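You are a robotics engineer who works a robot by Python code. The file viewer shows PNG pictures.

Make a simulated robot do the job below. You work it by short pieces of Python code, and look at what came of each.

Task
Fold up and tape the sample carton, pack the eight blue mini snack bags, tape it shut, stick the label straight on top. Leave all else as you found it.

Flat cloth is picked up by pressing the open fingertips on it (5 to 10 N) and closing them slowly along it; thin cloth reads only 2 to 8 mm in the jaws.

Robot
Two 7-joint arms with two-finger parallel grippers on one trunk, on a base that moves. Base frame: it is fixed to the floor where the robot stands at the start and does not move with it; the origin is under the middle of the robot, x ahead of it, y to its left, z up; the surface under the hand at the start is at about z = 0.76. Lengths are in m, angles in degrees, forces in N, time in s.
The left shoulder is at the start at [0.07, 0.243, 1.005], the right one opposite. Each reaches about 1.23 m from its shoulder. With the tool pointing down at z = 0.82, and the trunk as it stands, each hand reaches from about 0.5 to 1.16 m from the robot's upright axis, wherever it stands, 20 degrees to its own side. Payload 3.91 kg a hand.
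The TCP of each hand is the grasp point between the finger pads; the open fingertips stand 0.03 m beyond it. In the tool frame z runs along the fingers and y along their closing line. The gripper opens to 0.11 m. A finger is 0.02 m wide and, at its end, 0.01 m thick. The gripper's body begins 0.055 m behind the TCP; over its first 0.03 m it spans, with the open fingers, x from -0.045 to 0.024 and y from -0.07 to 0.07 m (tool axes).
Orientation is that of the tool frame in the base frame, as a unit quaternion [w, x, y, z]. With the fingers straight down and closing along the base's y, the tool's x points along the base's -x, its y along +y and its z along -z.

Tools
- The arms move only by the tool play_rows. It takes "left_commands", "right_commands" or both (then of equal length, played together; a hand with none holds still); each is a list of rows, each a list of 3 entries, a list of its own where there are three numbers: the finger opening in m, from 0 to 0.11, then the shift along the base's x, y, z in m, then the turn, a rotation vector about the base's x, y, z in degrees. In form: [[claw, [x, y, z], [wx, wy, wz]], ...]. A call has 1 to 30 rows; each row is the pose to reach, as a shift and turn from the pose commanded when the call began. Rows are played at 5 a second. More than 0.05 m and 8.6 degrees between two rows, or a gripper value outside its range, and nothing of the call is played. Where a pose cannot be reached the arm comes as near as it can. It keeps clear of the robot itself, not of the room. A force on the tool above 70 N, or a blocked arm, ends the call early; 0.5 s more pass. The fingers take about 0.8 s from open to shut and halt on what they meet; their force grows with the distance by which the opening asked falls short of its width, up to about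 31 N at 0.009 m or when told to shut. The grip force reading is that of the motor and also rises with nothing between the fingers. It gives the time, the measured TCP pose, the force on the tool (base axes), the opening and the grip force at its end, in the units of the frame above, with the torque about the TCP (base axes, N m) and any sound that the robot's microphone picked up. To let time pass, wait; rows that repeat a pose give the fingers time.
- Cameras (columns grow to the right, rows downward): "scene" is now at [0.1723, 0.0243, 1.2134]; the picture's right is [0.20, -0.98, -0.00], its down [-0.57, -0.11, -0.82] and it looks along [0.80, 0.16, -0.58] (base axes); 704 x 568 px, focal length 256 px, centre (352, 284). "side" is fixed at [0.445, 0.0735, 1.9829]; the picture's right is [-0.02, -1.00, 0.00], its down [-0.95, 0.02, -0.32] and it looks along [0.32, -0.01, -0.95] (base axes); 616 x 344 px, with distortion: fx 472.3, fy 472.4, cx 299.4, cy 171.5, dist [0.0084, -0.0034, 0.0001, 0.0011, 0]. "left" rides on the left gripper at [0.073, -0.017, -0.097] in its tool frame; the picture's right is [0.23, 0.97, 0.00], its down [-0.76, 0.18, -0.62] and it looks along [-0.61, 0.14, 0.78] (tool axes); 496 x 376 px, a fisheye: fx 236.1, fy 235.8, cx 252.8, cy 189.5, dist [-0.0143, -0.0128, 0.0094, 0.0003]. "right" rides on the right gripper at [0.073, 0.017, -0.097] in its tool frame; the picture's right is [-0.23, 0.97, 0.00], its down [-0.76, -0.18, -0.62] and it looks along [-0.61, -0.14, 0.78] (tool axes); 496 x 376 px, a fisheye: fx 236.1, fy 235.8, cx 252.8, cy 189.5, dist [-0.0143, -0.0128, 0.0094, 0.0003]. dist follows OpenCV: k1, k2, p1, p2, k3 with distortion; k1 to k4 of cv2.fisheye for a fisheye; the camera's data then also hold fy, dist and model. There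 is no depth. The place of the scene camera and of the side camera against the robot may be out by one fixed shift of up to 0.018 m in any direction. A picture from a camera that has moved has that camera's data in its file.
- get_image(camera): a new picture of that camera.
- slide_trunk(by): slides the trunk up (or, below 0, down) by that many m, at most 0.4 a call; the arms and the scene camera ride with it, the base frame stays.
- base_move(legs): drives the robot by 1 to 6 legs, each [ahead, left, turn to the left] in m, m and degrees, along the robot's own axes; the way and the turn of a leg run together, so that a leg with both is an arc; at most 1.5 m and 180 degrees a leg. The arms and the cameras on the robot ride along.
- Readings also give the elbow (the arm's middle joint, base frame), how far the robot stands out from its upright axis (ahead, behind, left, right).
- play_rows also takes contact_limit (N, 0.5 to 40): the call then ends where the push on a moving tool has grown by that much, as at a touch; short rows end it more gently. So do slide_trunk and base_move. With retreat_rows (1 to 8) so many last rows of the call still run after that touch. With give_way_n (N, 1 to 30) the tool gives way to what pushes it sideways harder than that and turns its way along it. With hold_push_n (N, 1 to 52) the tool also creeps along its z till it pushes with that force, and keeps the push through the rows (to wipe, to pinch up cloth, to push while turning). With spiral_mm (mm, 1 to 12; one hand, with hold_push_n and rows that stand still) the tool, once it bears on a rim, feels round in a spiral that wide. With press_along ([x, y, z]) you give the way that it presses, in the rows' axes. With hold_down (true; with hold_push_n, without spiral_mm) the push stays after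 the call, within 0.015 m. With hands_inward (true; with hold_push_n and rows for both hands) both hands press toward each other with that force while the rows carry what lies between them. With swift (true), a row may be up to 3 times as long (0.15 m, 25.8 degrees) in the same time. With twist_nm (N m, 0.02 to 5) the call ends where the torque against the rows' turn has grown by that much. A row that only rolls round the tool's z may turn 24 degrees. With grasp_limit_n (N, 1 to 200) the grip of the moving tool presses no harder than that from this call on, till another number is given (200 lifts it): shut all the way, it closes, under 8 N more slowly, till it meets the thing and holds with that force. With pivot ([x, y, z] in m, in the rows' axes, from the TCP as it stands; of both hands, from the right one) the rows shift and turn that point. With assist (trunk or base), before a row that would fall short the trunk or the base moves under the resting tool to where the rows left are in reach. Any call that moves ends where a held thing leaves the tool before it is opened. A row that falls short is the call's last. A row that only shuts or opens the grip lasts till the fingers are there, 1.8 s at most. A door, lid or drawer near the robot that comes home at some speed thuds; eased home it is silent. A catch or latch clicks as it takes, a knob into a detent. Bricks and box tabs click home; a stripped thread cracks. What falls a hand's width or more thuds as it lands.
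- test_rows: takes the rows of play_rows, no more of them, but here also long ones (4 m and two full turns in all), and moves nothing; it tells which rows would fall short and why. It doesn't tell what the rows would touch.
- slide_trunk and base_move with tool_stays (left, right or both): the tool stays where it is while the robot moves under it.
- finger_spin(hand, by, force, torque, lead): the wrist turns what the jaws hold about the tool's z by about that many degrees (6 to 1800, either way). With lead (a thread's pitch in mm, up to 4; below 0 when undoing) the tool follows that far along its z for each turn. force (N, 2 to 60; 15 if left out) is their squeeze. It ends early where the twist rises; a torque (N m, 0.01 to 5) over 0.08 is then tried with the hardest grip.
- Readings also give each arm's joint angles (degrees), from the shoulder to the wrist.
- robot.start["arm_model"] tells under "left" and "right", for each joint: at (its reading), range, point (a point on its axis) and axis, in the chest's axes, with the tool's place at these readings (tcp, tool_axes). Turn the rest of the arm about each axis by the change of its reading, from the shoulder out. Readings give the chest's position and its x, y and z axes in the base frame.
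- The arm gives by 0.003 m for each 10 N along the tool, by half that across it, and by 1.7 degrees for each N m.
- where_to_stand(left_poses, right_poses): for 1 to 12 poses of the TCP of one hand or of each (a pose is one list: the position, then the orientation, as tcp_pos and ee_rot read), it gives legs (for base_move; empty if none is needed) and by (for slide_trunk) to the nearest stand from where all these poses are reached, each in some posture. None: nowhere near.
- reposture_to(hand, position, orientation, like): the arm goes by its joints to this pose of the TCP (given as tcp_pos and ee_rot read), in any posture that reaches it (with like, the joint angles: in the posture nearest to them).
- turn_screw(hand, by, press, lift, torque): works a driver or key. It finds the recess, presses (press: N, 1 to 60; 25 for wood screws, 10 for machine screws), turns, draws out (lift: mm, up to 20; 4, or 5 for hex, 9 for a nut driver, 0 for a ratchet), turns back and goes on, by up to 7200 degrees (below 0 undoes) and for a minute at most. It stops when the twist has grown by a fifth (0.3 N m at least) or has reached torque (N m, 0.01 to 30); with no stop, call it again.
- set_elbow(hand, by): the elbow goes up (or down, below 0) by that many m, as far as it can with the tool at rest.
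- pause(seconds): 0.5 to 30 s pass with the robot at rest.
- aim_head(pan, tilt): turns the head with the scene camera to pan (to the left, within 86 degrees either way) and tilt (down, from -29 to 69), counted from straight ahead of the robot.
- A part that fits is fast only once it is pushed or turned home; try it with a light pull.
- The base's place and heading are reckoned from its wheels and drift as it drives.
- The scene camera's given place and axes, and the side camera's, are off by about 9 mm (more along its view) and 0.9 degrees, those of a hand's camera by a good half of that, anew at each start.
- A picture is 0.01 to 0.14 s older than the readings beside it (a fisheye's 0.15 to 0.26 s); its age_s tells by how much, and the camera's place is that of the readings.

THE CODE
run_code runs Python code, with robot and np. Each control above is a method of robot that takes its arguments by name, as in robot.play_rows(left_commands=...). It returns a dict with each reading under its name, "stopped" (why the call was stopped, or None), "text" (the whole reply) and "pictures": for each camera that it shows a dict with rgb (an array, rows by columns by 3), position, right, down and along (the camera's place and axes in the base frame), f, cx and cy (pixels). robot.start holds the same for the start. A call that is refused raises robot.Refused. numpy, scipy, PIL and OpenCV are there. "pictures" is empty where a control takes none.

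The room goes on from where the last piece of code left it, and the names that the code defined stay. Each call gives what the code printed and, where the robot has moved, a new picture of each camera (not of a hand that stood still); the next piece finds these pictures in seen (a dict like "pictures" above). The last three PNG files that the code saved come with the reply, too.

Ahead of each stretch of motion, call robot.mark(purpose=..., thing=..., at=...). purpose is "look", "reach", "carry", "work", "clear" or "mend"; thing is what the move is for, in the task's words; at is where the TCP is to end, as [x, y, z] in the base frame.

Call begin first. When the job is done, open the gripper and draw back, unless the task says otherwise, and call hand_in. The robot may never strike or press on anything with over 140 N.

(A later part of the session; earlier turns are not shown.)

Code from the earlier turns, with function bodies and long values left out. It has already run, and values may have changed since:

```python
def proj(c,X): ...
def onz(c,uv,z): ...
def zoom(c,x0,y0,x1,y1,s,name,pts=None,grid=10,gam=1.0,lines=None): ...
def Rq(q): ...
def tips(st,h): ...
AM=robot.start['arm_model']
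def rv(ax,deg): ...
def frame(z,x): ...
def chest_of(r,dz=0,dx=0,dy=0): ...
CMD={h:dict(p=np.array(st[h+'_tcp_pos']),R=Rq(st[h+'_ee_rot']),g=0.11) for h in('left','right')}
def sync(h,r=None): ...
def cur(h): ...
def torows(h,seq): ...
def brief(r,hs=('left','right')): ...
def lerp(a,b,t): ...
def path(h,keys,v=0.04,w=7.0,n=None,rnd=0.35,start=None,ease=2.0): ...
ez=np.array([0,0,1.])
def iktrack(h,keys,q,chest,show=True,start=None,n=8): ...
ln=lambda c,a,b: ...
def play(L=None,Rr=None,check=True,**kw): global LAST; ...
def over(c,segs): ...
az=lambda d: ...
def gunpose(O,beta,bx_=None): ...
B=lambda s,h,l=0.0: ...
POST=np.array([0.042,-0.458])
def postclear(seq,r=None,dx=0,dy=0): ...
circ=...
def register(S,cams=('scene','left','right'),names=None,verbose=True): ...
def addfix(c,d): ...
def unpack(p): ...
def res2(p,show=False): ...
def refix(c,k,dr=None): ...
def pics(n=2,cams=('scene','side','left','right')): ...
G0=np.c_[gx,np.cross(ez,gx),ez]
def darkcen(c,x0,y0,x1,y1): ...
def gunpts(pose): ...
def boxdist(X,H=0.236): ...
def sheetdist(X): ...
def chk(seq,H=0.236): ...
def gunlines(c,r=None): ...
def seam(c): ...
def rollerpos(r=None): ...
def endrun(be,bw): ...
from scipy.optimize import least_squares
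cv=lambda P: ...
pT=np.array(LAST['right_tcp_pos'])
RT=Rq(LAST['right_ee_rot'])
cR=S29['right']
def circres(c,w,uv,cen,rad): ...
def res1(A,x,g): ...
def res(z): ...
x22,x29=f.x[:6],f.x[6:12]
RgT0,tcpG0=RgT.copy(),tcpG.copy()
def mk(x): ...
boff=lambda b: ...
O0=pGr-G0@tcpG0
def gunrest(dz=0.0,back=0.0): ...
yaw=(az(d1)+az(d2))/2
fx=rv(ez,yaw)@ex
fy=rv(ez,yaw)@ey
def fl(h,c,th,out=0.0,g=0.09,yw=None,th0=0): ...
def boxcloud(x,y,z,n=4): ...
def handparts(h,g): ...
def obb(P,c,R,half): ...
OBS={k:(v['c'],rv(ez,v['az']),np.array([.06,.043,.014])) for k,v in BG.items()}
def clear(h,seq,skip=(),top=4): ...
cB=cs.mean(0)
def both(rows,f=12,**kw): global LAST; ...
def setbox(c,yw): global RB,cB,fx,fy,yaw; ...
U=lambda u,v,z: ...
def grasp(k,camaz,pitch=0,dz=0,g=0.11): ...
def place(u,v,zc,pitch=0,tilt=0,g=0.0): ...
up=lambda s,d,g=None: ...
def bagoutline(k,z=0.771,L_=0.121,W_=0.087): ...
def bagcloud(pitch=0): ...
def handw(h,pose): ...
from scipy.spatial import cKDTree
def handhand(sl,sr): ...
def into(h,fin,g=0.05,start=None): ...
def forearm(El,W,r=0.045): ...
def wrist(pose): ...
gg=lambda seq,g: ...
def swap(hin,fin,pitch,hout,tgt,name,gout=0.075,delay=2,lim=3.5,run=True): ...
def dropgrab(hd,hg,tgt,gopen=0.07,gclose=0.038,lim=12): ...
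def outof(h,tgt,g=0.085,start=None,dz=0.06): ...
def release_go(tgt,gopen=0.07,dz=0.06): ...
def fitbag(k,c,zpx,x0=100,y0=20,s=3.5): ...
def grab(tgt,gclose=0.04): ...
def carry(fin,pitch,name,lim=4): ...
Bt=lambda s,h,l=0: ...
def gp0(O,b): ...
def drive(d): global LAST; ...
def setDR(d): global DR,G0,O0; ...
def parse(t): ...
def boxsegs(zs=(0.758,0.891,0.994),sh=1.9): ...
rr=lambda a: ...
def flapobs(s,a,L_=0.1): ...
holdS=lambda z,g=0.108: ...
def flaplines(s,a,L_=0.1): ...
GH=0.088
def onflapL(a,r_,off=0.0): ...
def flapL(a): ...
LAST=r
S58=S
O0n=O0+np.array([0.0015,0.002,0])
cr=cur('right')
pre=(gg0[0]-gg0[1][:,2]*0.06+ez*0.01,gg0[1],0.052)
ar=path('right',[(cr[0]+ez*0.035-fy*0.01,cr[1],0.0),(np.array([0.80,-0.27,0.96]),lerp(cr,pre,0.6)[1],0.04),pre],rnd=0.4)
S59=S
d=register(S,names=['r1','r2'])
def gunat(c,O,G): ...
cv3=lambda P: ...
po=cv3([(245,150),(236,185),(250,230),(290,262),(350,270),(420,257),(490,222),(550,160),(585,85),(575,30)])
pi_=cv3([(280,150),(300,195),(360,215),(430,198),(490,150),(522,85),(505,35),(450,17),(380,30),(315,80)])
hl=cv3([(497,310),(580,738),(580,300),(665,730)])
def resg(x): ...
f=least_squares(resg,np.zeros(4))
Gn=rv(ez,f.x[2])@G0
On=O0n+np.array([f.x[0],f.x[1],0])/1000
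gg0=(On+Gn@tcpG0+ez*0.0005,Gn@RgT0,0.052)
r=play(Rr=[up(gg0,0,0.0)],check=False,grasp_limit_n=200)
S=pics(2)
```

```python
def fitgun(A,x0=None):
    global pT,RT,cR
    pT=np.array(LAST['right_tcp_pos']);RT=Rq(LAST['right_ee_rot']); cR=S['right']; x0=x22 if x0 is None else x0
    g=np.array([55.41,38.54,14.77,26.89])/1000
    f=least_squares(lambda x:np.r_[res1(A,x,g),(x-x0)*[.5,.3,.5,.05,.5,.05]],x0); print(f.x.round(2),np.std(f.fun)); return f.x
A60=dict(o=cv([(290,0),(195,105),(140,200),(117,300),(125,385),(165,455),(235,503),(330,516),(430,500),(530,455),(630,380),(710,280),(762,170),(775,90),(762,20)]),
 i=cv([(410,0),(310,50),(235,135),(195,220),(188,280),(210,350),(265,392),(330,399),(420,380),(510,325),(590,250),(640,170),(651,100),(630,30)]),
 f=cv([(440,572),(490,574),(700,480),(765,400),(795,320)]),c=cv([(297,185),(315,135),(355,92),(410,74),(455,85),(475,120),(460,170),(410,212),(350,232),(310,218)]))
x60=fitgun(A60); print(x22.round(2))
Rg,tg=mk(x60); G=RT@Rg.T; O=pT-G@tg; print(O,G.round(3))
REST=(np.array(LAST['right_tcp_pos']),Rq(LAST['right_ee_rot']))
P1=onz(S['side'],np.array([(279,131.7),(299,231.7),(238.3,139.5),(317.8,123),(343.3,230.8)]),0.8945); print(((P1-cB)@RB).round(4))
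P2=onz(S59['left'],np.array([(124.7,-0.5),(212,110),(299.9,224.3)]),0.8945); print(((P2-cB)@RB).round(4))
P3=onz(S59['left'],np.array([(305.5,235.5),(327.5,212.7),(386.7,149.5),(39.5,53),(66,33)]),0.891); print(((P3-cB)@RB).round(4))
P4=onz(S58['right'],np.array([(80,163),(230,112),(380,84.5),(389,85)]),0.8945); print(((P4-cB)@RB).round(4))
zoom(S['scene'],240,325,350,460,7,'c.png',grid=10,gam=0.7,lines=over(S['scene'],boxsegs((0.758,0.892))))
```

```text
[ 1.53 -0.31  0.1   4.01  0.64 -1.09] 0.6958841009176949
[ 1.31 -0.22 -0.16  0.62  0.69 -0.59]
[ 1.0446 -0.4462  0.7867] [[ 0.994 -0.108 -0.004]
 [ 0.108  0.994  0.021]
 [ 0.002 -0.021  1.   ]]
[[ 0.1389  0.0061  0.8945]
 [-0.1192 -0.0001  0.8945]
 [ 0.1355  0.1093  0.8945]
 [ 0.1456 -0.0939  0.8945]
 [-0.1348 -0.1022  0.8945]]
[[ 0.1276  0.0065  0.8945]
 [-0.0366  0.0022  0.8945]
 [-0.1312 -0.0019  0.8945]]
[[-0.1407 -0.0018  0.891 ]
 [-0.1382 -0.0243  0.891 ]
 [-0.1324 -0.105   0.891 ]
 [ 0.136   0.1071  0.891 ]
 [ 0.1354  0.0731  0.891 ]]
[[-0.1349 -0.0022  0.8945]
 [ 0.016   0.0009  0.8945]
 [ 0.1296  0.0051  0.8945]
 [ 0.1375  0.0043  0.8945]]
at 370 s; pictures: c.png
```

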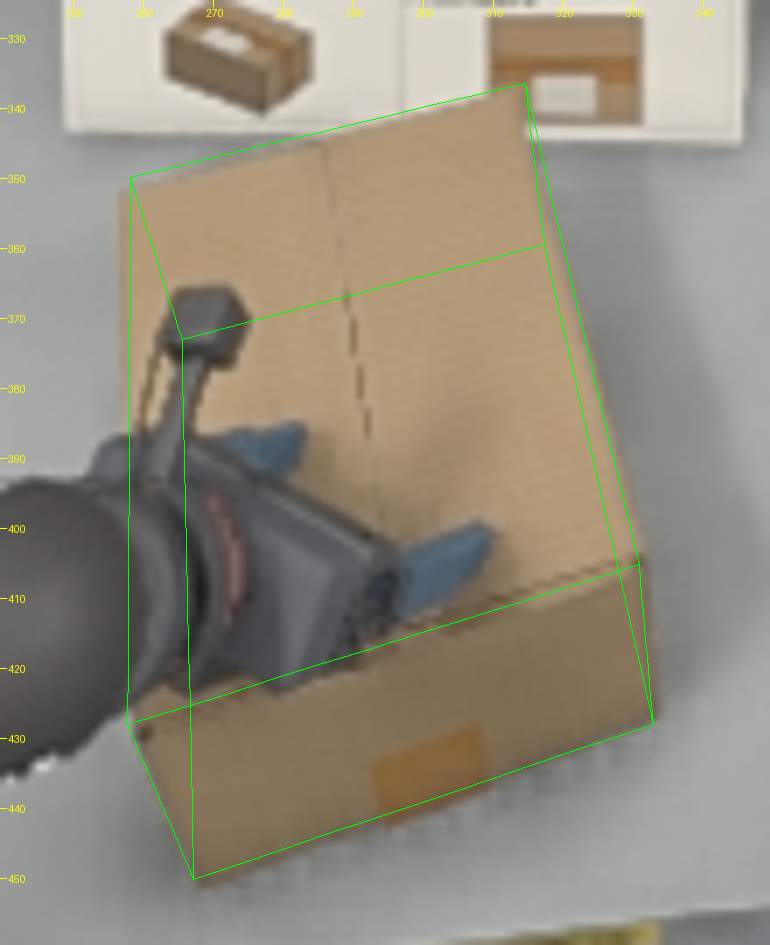

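```python
pN=U(-0.140,-0.002,0.8945); pF=U(0.140,0.0058,0.8945)
setbox((pN+pF)/2,az(pF-pN))
for k in('wl','wr','wn','wf'): OBS.pop(k)
OBS['box']=(U(0,0,0.8263),RB,np.array([.141,.103,.0683]))
OBS.pop('roll',None); OBS.pop('handle',None)
OBS['printer']=(np.array([1.17,-0.262,0.80]),rv(ez,-2),np.array([.075,.062,.045]))
oN=pN; bx=fx.copy(); by=fy.copy(); Rb=RB.copy(); LB=0.280; ZS=0.8945; print(oN,yaw)
RgT,tcpG=mk(x60)
def gunclear(seq,skip=(),top=3):
    out={}
    for i,s in enumerate(seq):
        P_=gunpts(s)[0]
        for k,o in OBS.items():
            if k in skip or k=='stand': continue
            d=obb(P_,*o)
            if d<out.get(k,(9,))[0]: out[k]=(round(float(d),3),i)
        d=sheetdist(P_)
        if d<out.get('sheet',(9,))[0]: out['sheet']=(round(float(d),3),i)
    return sorted(out.items(),key=lambda x:x[1][0])[:top]
def gunleft(seq,lp=None):
    T_=cKDTree(np.vstack(list(handw('left',lp or cur('left')).values()))); return round(min(T_.query(gunpts(s)[0])[0].min() for s in seq),3)
CMD['right']['p']=np.array(LAST['right_tcp_pos'])
cr=cur('right'); kS=gunpose(B(LB+0.028,-0.056),100)
kA=gunpose(B(LB+0.035,0.035,-0.02),99)
kM=(np.array([0.90,-0.17,1.09]),lerp(cr,kS,0.6)[1],0.0)
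go=path('right',[up(cr,0.07),(np.array([0.85,-0.38,0.97]),lerp(cr,kS,0.2)[1],0.0),kM,kA,kS],rnd=0.4,w=6.5)
print(len(go),gunclear(go[2:]),clear('right',go[2:],skip=('stand',)),gunleft(go),handhand([cur('left')],go),postclear(go))
upw=[gunpose(B(LB+0.0085,h),100) for h in(-0.052,-0.044,-0.034,-0.024,-0.014,-0.005)]+[gunpose(B(LB+s,h),b) for s,h,b in((0.0075,0.002,99),(0.004,0.007,98),(-0.002,0.009,96),(-0.011,0.0088,93))]
top1=[gunpose(B(s,0.0085),b) for s,b in zip((0.255,0.238,0.218,0.198,0.178,0.160,0.146,0.138),(90,88,86,85,84,83,82,82))]
top2=[gunpose(B(s,h),b) for s,h,b in((0.13,.0085,80),(0.116,.0085,76),(0.098,.008,71),(0.08,.008,66),(0.062,.008,61),(0.044,.0075,56),(0.028,.0075,52),(0.013,.0075,49),(0.001,.0075,47))]
edge=[gunpose(B(s,h),b) for s,h,b in((-0.009,0.008,46),(-0.017,0.007,45),(-0.019,0.001,45),(-0.015,-0.003,45),(-0.009,-0.005,45))]
down=[gunpose(B(-0.0085,h),45) for h in(-0.012,-0.02,-0.029,-0.038,-0.046,-0.053,-0.058)]
cut=[gunpose(B(min(-0.0075,0.0055-boff(b)),-0.058),b) for b in(48,52,56,59,62)]
print('1st half',gunclear(upw+top1,skip=('box',)),gunleft(upw+top1),handhand([cur('left')],upw+top1))
allk=go[::4]+[kS]+upw[::3]+top1[::3]+top2[::2]+edge[::2]+down[::3]+cut[::2]; print(len(allk),postclear(allk))
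print(robot.test_rows(right_commands=torows('right',allk))['text'])
iktrack('right',[kM,kS,top1[-1],top2[-1],edge[1],down[-1],cut[-1]],LAST['right_joint angles'],chest_of(LAST));
```

```text
[0.6454 0.0688 0.8945] 9.905767774116851
25 [('box', (0.011, 17)), ('sheet', (0.044, 22)), ('r1', (0.048, 0))] [('table', 0.081, 'tip', 0), ('sheet', 0.087, '', 22), ('r1', 0.123, 'tip', 0), ('box', 0.125, 'cam', 22)] 0.196 0.241 0.154
1st half [('sheet', (0.062, 0)), ('table', (0.072, 0)), ('wall', (0.22, 5))] 0.023 0.061
29 0.07
every row is in reach
right [ 0.9  -0.17  1.09] q [ 78.  42. -88.  88. -79.  70.  89.] worst 0.0 0.0 elbow [ 0.55 -0.58  1.32] wrist [ 0.91 -0.25  1.26]
right [1.012 0.126 1.028] q [ 69.   8. -79.  45. -56.  68. 107.] worst 0.0 0.0 elbow [ 0.64 -0.29  1.23] wrist [ 1.05 -0.02  1.14]
right [0.784 0.086 1.103] q [ 71.  34. -87. 102. -76.  39. 129.] worst 0.0 0.0 elbow [ 0.57 -0.52  1.26] wrist [ 0.79 -0.07  1.21]
right [0.536 0.042 1.067] q [  31.   45.  -67.  136. -143.   37.  141.] worst 0.0001 0.0 elbow [ 0.36 -0.6   1.07] wrist [ 0.48 -0.12  1.15]
right [0.512 0.038 1.062] q [  13.   39.  -50.  138. -139.   45.  124.] worst 0.0001 0.0 elbow [ 0.26 -0.56  0.99] wrist [ 0.46 -0.13  1.14]
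right [0.521 0.04  0.997] q [   5.   35.  -45.  132. -134.   43.  111.] worst 0.0001 0.0 elbow [ 0.2  -0.53  0.96] wrist [ 0.46 -0.12  1.07]
right [0.57  0.049 1.025] q [  11.   28.  -40.  129. -124.   61.  120.] worst 0.0 0.0 elbow [ 0.25 -0.48  0.94] wrist [ 0.54 -0.11  1.12]
at 370 s; pictures: scene, side
```

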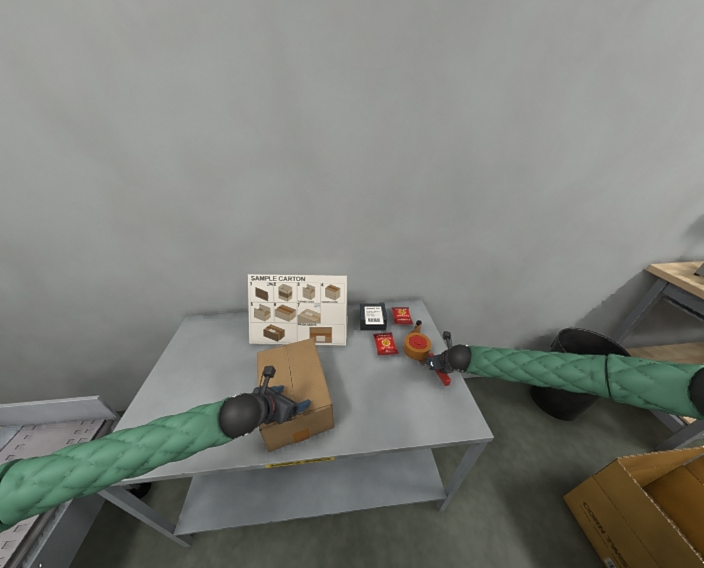

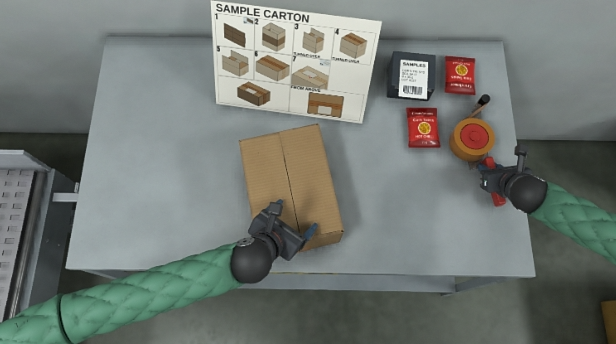

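```python
kA=gunpose(B(LB+0.038,0.055,-0.02),98); kM=(np.array([0.91,-0.18,1.11]),lerp(cr,kS,0.6)[1],0.0)
go=path('right',[up(cr,0.07),(np.array([0.85,-0.38,0.97]),lerp(cr,kS,0.2)[1],0.0),kM,kA,kS],rnd=0.4,w=6.5)
gc=gunclear(go[2:]); print(len(go),gc); assert gc[0][1][0]>0.012
robot.mark(purpose='carry',thing='tape gun',at=list(map(float,kS[0])))
r=play(Rr=go); print(r['left_wrist_force'],rollerpos())
S=pics(2); S61=S
zoom(S['right'],70,0,330,260,4,'a.png',grid=20,gam=0.7,lines=gunlines(S['right']))
zoom(S['side'],225,40,385,200,6,'b.png',grid=20,gam=0.8,lines=gunlines(S['side']))
zoom(S['scene'],240,260,360,380,8,'c.png',grid=20,gam=0.8,lines=gunlines(S['scene']))
```

```text
25 [('box', (0.014, 22)), ('sheet', (0.044, 22)), ('r1', (0.05, 0))]
t 376.2 stopped: None
  right p [1.0107, 0.126, 1.03] err mm [-1.5  0.3  1.7] [0.  0.3 0. ] F [-0.9, 0.2, -4.1] T [-0.03, 0.02, 0.02] gap 0.0221 gf 31.1 
     q [67.7, 10.4, -74.3, 50.4, -61.0, 68.3, 110.5] elb [0.6297, -0.3026, 1.2135]
  >> right joints allow a turn about the tool's z of: [70.0, -280.0] | stops so far: 1
[-0.1, 0.6, 16.5] (array([ 0.3057,  0.0008, -0.054 ]), np.float64(100.26442174397548))
at 376 s; pictures: scene, right, side, a.png, b.png, c.png
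```

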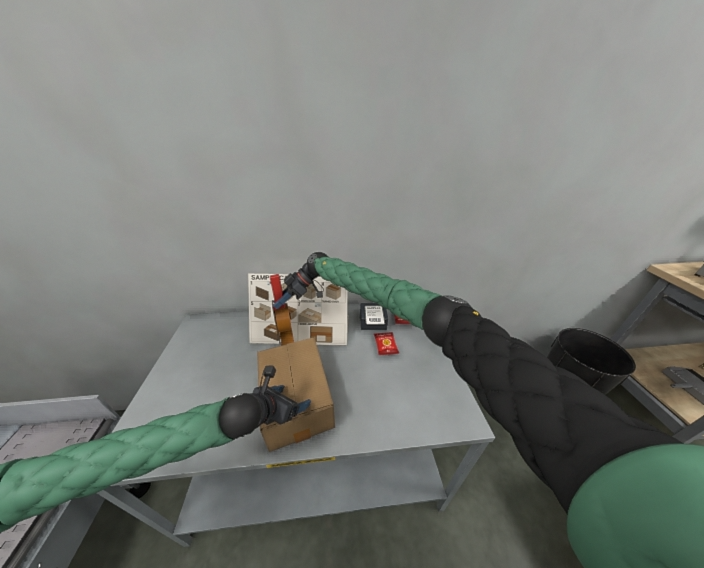

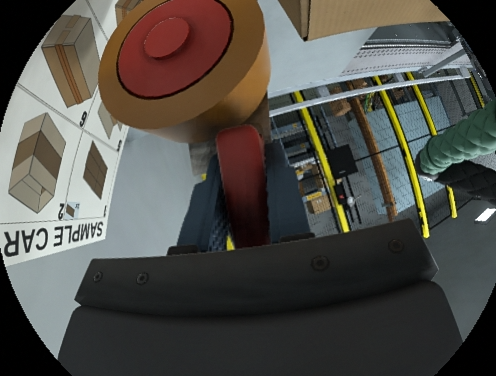

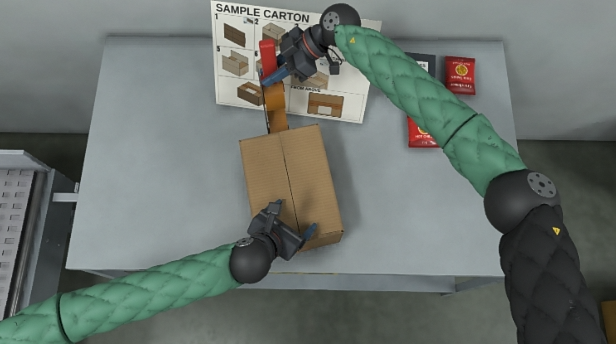

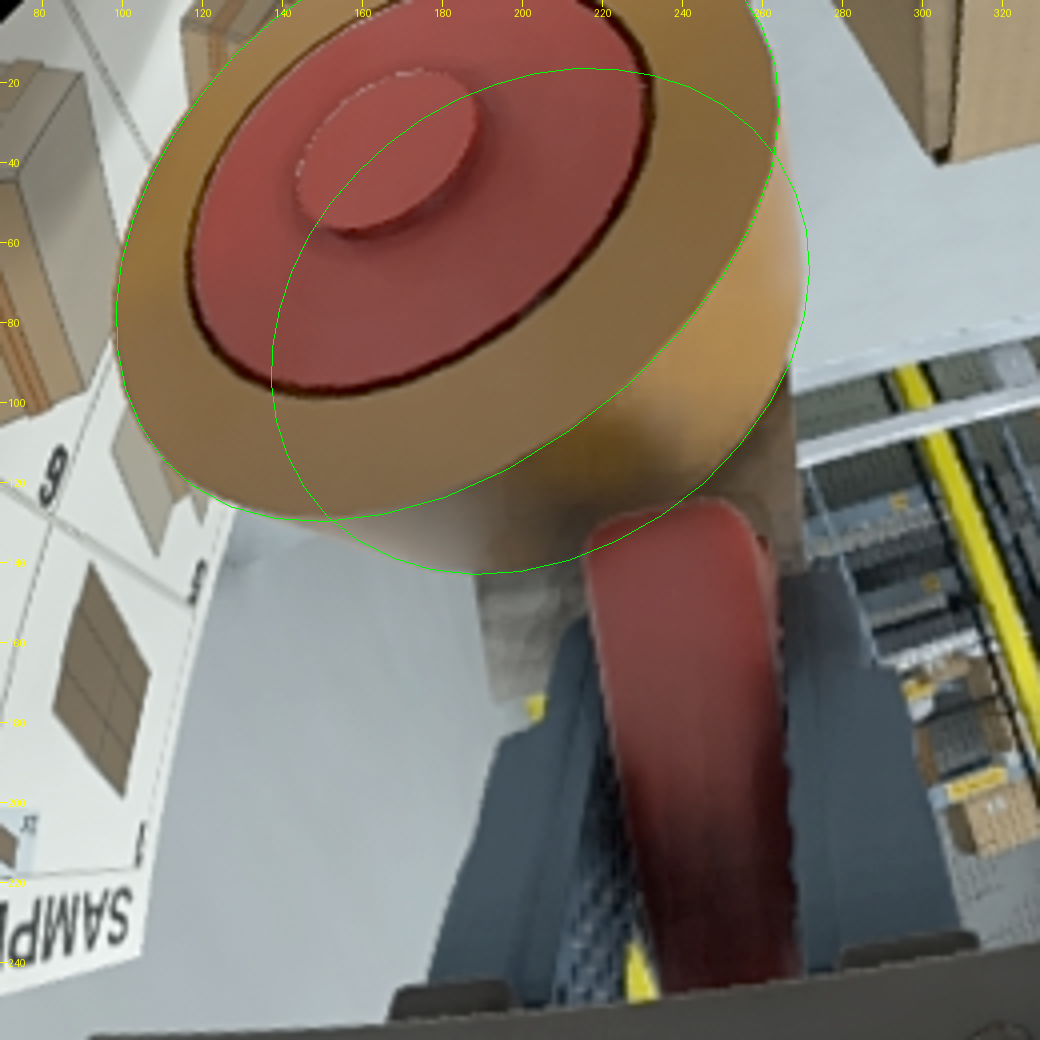

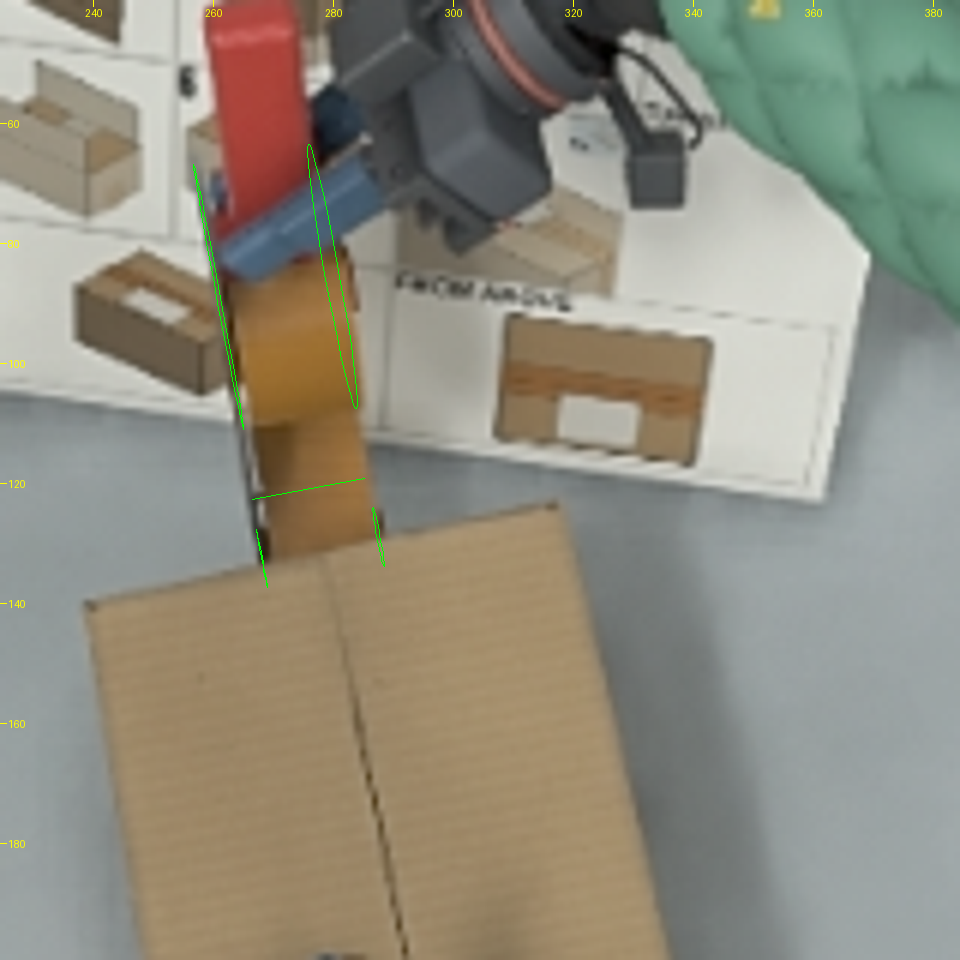

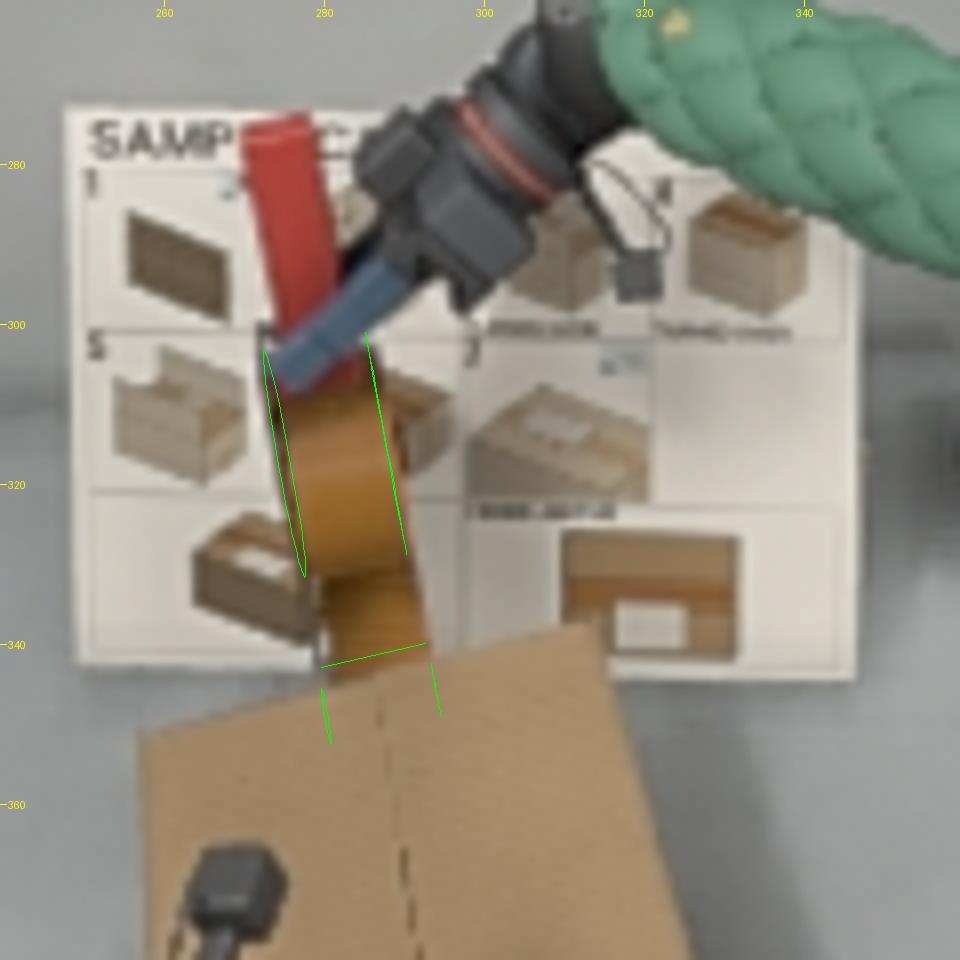

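```python
robot.mark(purpose='work',thing='tape on the carton top',at=list(map(float,top1[-1][0])))
r=play(Rr=[gunpose(B(LB+s,-0.056),100) for s in(0.022,0.015,0.0105,0.0085)]); print(r['left_wrist_force'],rollerpos())
F=np.array(r['right_wrist_force'])@bx; print(F)
if 3<F<7.5:
    r=play(Rr=upw+top1[:1]); print(r['left_wrist_force'],rollerpos())
S=pics(1); S62=S
zoom(S['side'],225,40,385,200,6,'b.png',grid=20,gam=0.8,lines=gunlines(S['side']))
```

```text
t 377.3 stopped: None
  right p [0.9942, 0.1211, 1.0333] err mm [ 1.2 -1.2  5. ] [ 0.7 -1.8 -0.1] F [5.4, 2.0, -2.9] T [0.31, -1.04, 0.0] gap 0.022 gf 30.8 
     q [66.9, 13.4, -74.5, 56.7, -62.0, 65.2, 111.7] elb [0.6256, -0.3324, 1.2095]
  >> right joints allow a turn about the tool's z of: [60.0, -280.0] | heard: rip | stops so far: 1
[-0.6, -0.3, 16.3] (array([ 0.2956, -0.    , -0.0528]), np.float64(98.14881687860479))
5.663553407765228
t 380.1 stopped: None
  right p [0.9248, 0.11, 1.1041] err mm [-1.8 -0.8  3.3] [-0.1  0.2 -0.2] F [-0.4, 0.9, -3.7] T [-0.02, 0.08, -0.01] gap 0.0218 gf 31.1 
     q [68.4, 23.1, -75.9, 78.7, -67.6, 56.0, 120.8] elb [0.6079, -0.4198, 1.2304]
  >> right joints allow a turn about the tool's z of: [110.0, -290.0] | heard: rip | stops so far: 1
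[-0.6, -0.4, 17.4] (array([ 0.2522, -0.0006,  0.0119]), np.float64(90.25593228878438))
at 380 s; pictures: scene, right, side, b.png
```

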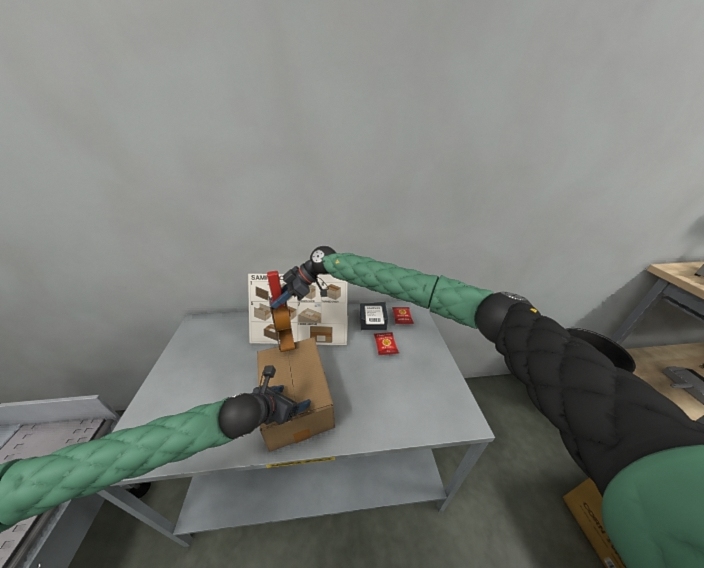

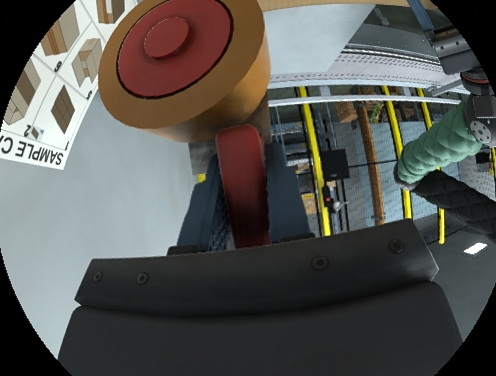

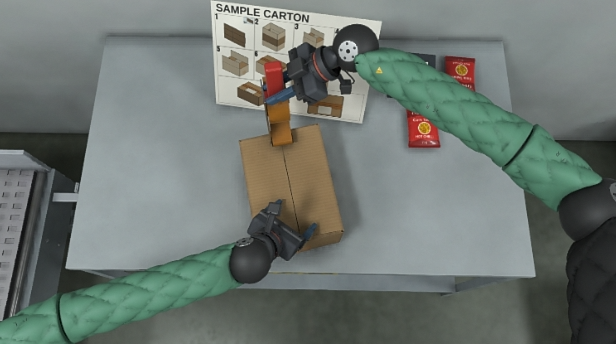

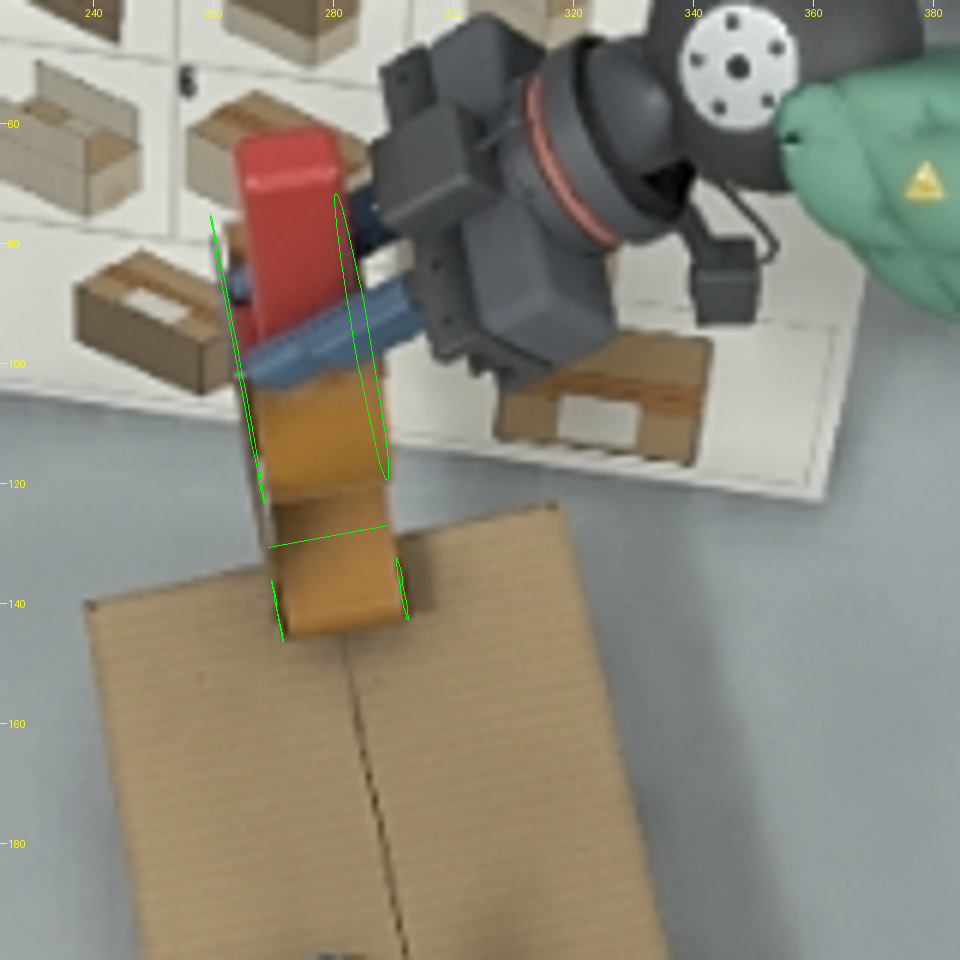

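```python
CMD['right']['p']=CMD['right']['p']+np.array([-0.0016,-0.0003,0.003])
r=play(Rr=[gunpose(B(0.253,0.009),90),gunpose(B(0.25,0.0078),89),gunpose(B(0.238,0.0078),88)]); print(r['left_wrist_force'],rollerpos())
Fz=r['right_wrist_force'][2]+3.8; hh=0.0078-np.clip((8.5-Fz)*0.00045,-0.002,0.002); print(Fz,hh)
top1=[gunpose(B(s,hh),b) for s,b in zip((0.222,0.202,0.182,0.162,0.147,0.138),(86,85,84,83,82,82))]
r=play(Rr=top1); print(r['left_wrist_force'],rollerpos())
S=pics(2); S63=S
zoom(S['side'],225,80,385,260,5.5,'b.png',grid=20,gam=0.8,lines=gunlines(S['side']))
zoom(S['left'],40,0,460,270,2.5,'a.png',grid=20,gam=0.7)
```

```text
t 381.2 stopped: None
  right p [0.9033, 0.1057, 1.1038] err mm [ 0.3 -0.9  2.8] [0.1 0.3 0.3] F [-0.1, 0.6, 4.5] T [-0.12, 0.08, 0.0] gap 0.0218 gf 30.4 
     q [67.8, 25.1, -76.3, 83.0, -69.3, 53.6, 121.3] elb [0.5994, -0.4401, 1.2288]
  >> right joints allow a turn about the tool's z of: [110.0, -290.0] | heard: rip | stops so far: 1
[0.6, 0.3, 17.4] (array([ 0.2373, -0.0005,  0.0107]), np.float64(88.22556758746529))
8.3 0.00771
t 382.7 stopped: None
  right p [0.784, 0.085, 1.1056] err mm [ 0.1 -0.8  3.4] [ 0.   0.2 -0. ] F [0.4, 0.4, 2.9] T [-0.15, 0.0, 0.02] gap 0.0218 gf 30.9 
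     q [66.4, 34.5, -80.2, 104.0, -80.6, 43.1, 131.9] elb [0.5624, -0.518, 1.2285]
  >> right joints allow a turn about the tool's z of: [40.0, -300.0] | heard: rip | stops so far: 1
[-0.1, -0.9, 16.8] (array([ 0.1371, -0.0005,  0.0111]), np.float64(82.22329292503686))
at 383 s; pictures: scene, right, side, b.png, a.png
```

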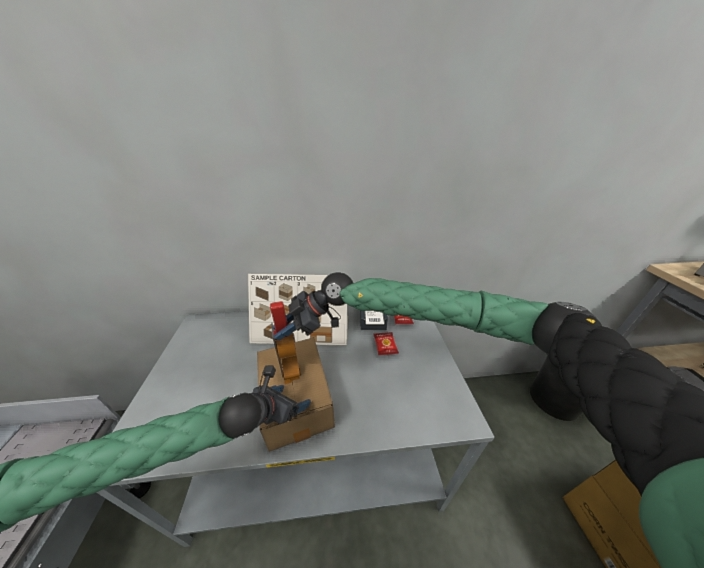

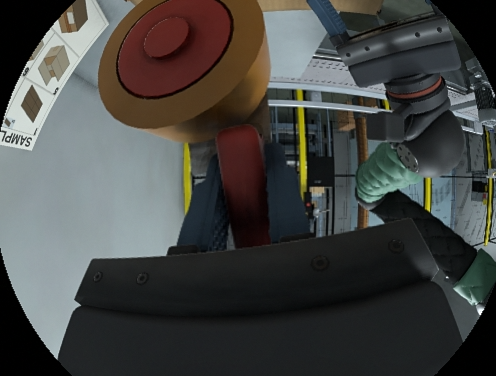

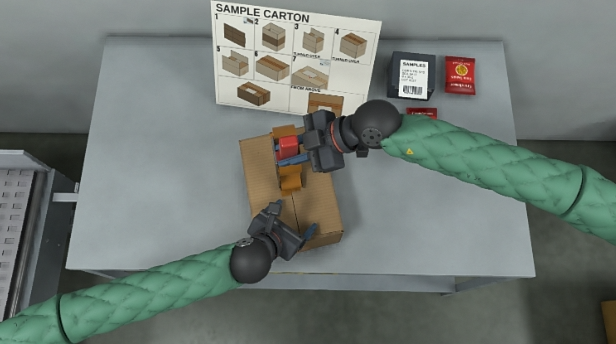

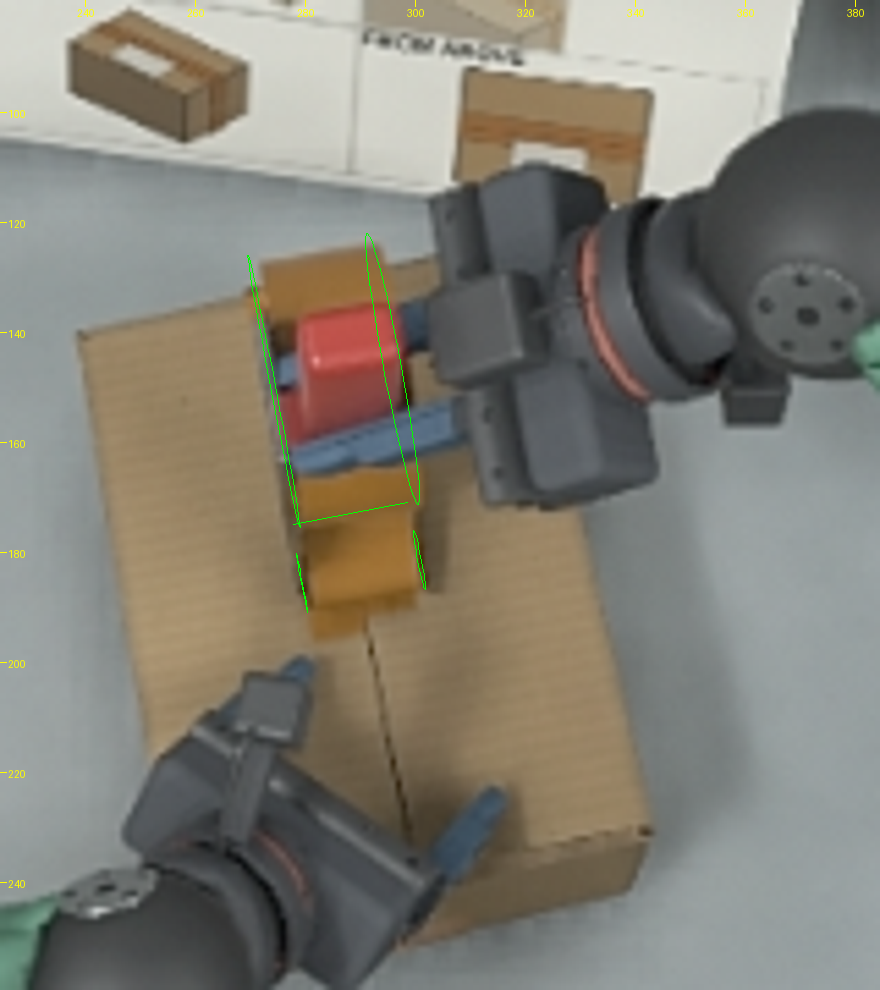

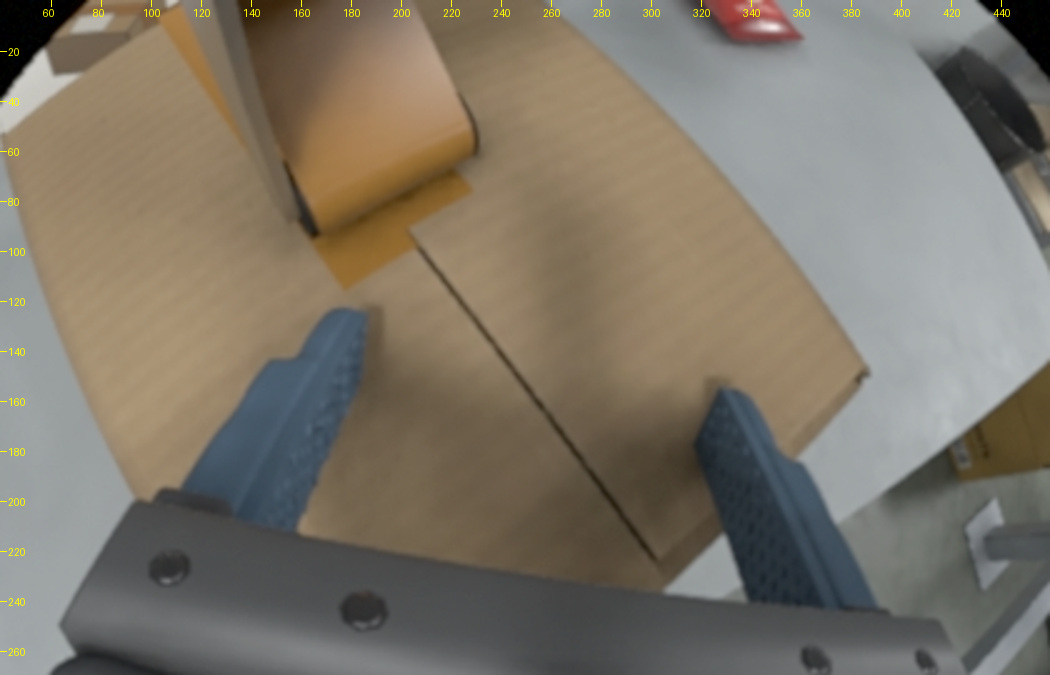

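```python
a_=np.radians(-70); dxy=np.array([np.cos(a_),np.sin(a_),0])*0.7071
RLa=frame(RB@(dxy-0.7071*ez),RB@(dxy+0.7071*ez))
aside=lambda dz:(U(-0.035,0.072,ZS+dz)-RLa@np.array([-0.01,0,0.03]),RLa,0.0)
sync('left'); CMD['left']['p']=CMD['left']['p']-ez*0.004; CMD['left']['g']=GH
cl=cur('left')
al=path('left',[(cl[0]+ez*0.022-bx*0.003,cl[1],GH),(aside(0.018)[0]-bx*0.008,RLa,0.0),aside(0.004)],rnd=0.35,v=0.025,w=6)
top2=[gunpose(B(s,h),b) for s,h,b in((0.13,.0072,80),(0.116,.0072,76),(0.098,.007,71),(0.08,.007,66),(0.062,.007,61),(0.044,.0068,56),(0.028,.0066,52),(0.013,.0066,49),(0.001,.0066,47))]
print(len(al),[gunleft([cur('right')],s) for s in al],gunleft(top2+edge+down+cut,aside(0)),handhand([aside(0)],top2+edge+down+cut))
robot.mark(purpose='work',thing='hold the carton',at=list(map(float,aside(0)[0])))
r=play(L=al,Rr=[gunpose(B(0.138,0.0063),82)])
r=robot.play_rows(left_commands=[[0.0,[0,0,0],[0,0,0]]]*4,hold_push_n=13,press_along=[0,0,-1],hold_down=True); LAST=r; brief(r,['right','left'])
S=pics(1); S64=S
zoom(S['side'],225,80,385,260,5.5,'b.png',grid=20,gam=0.8,lines=[ln(S['side'],B(0,0),B(0.13,0))]+over(S['side'],boxsegs((0.758,0.892))))
```

```text
8 [np.float64(0.024), np.float64(0.026), np.float64(0.023), np.float64(0.023), np.float64(0.027), np.float64(0.034), np.float64(0.036), np.float64(0.034)] 0.027 0.063
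t 384.9 stopped: None
  left p [0.7304, 0.1716, 0.9246] err mm [ 0.9  1.6 -2.2] [ 0.4  0.6 -0.2] F [0.9, -0.1, 0.7] T [0.0, 0.02, 0.01] gap 0.0 gf 23.8 
     q [63.7, 57.2, -98.5, 113.8, -121.6, 24.3, 5.9] elb [0.4162, 0.6773, 1.2622]
  right p [0.7842, 0.0851, 1.1056] err mm [ 0.3 -0.7  4.8] [ 0.1  0.3 -0.1] F [0.9, -0.2, 7.5] T [-0.11, 0.08, -0.02] gap 0.0218 gf 31.2 
     q [66.3, 34.7, -80.2, 104.2, -80.7, 43.1, 131.9] elb [0.5579, -0.5179, 1.2312]
  >> left joints allow a turn about the tool's z of: [230.0, -230.0] | right joints allow a turn about the tool's z of: [40.0, -300.0] | stops so far: 1
t 386.0 stopped: None
  right p [0.7836, 0.085, 1.1055] err mm [-0.3 -0.8  4.7] [0.1 0.2 0.1] F [0.3, 1.1, 6.8] T [-0.08, 0.03, 0.0] gap 0.0218 gf 31.4 
     q [66.3, 34.6, -80.2, 104.0, -80.6, 43.0, 131.7] elb [0.5598, -0.5183, 1.2282]
  left p [0.7311, 0.1708, 0.9229] err mm [ 1.6  0.8 -3.9] [ 0.1  0.3 -0.2] F [-1.1, 1.3, 15.5] T [-0.15, -0.05, -0.04] gap 0.0 gf 24.4 
     q [63.3, 57.2, -98.4, 113.4, -121.3, 23.6, 5.3] elb [0.4151, 0.6788, 1.2623]
  >> left joints allow a turn about the tool's z of: [230.0, -230.0] | stops so far: 1
at 386 s; pictures: scene, left, side, b.png
```

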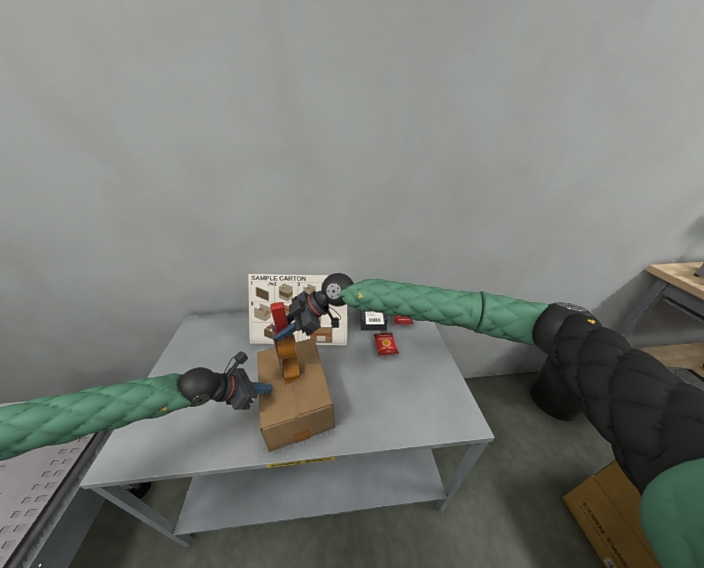

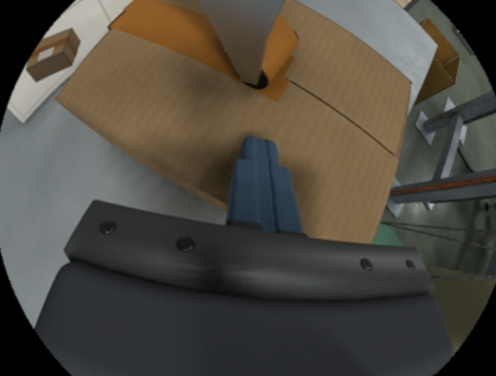

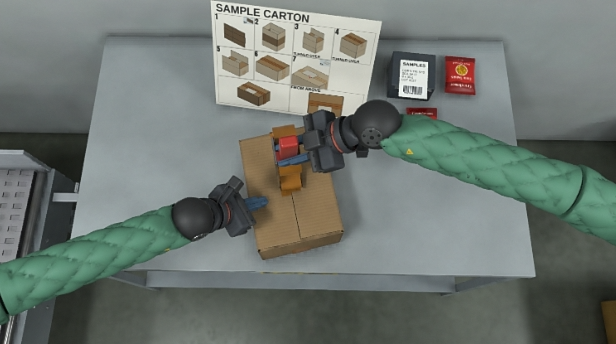

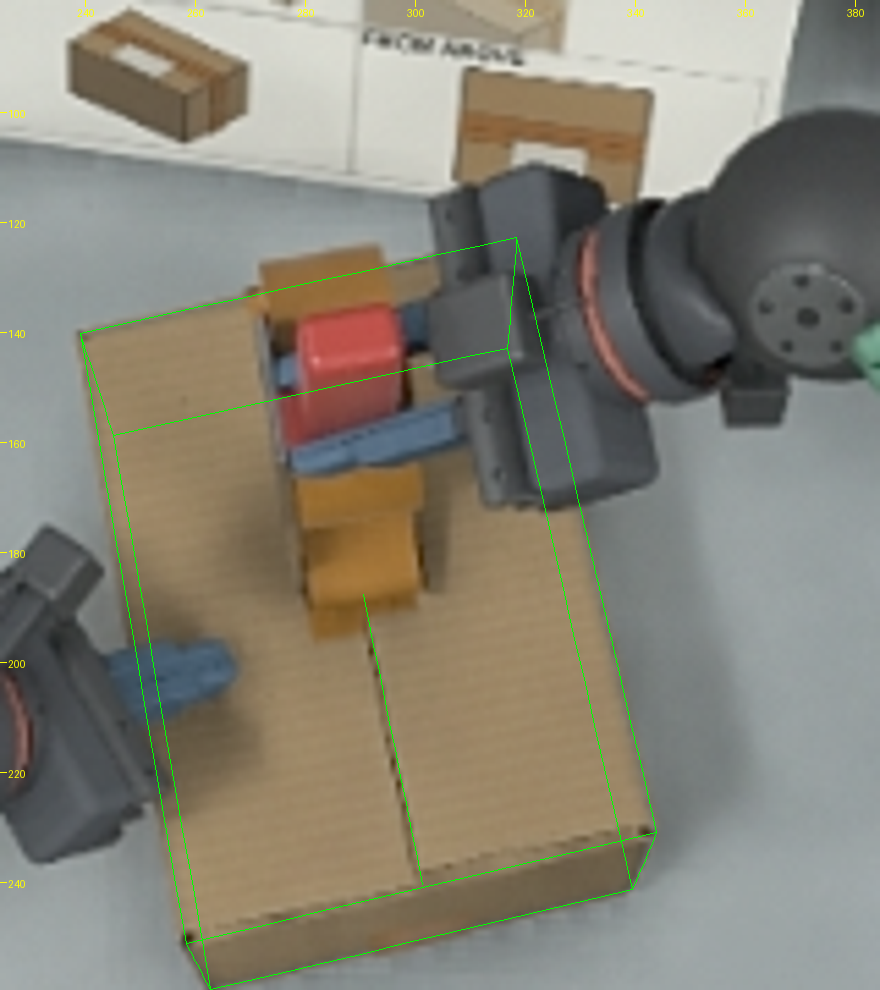

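```python
def realpost(r):
    cp,cR_=chest_of(r); Sh=cp+cR_@np.array(AM['right']['point'][1]); El=np.array(r['right_elbow']); P_=np.linspace(Sh,El,30)
    return round(np.linalg.norm(P_[:,:2]-POST,axis=1).min(),3)
robot.mark(purpose='work',thing='tape on the carton top',at=list(map(float,down[-1][0])))
r=play(Rr=top2); print(r['left_wrist_force'],rollerpos(),realpost(r))
S=pics(1); S65=S
zoom(S['side'],225,110,385,300,5,'b.png',grid=20,gam=0.8,lines=gunlines(S['side']))
zoom(S['left'],200,0,496,270,3.5,'a.png',grid=20,gam=0.7,lines=gunlines(S['left']))
```

```text
t 388.3 stopped: None
  right p [0.5359, 0.0411, 1.0678] err mm [ 0.1 -1.4  2.1] [ 0.1 -0.8 -0.2] F [-0.3, -0.5, 5.0] T [0.16, -0.63, -0.12] gap 0.0218 gf 31.0 
     q [35.5, 46.6, -71.5, 137.5, -148.0, 34.8, 147.0] elb [0.3702, -0.6112, 1.0947]
  >> right joints allow a turn about the tool's z of: [80.0, -340.0] | heard: rip, rip | stops so far: 1
[-0.7, 2.4, 11.9] (array([ 0.0032, -0.002 ,  0.0103]), np.float64(46.202611163962345)) 0.19
at 388 s; pictures: scene, right, side, b.png, a.png
```

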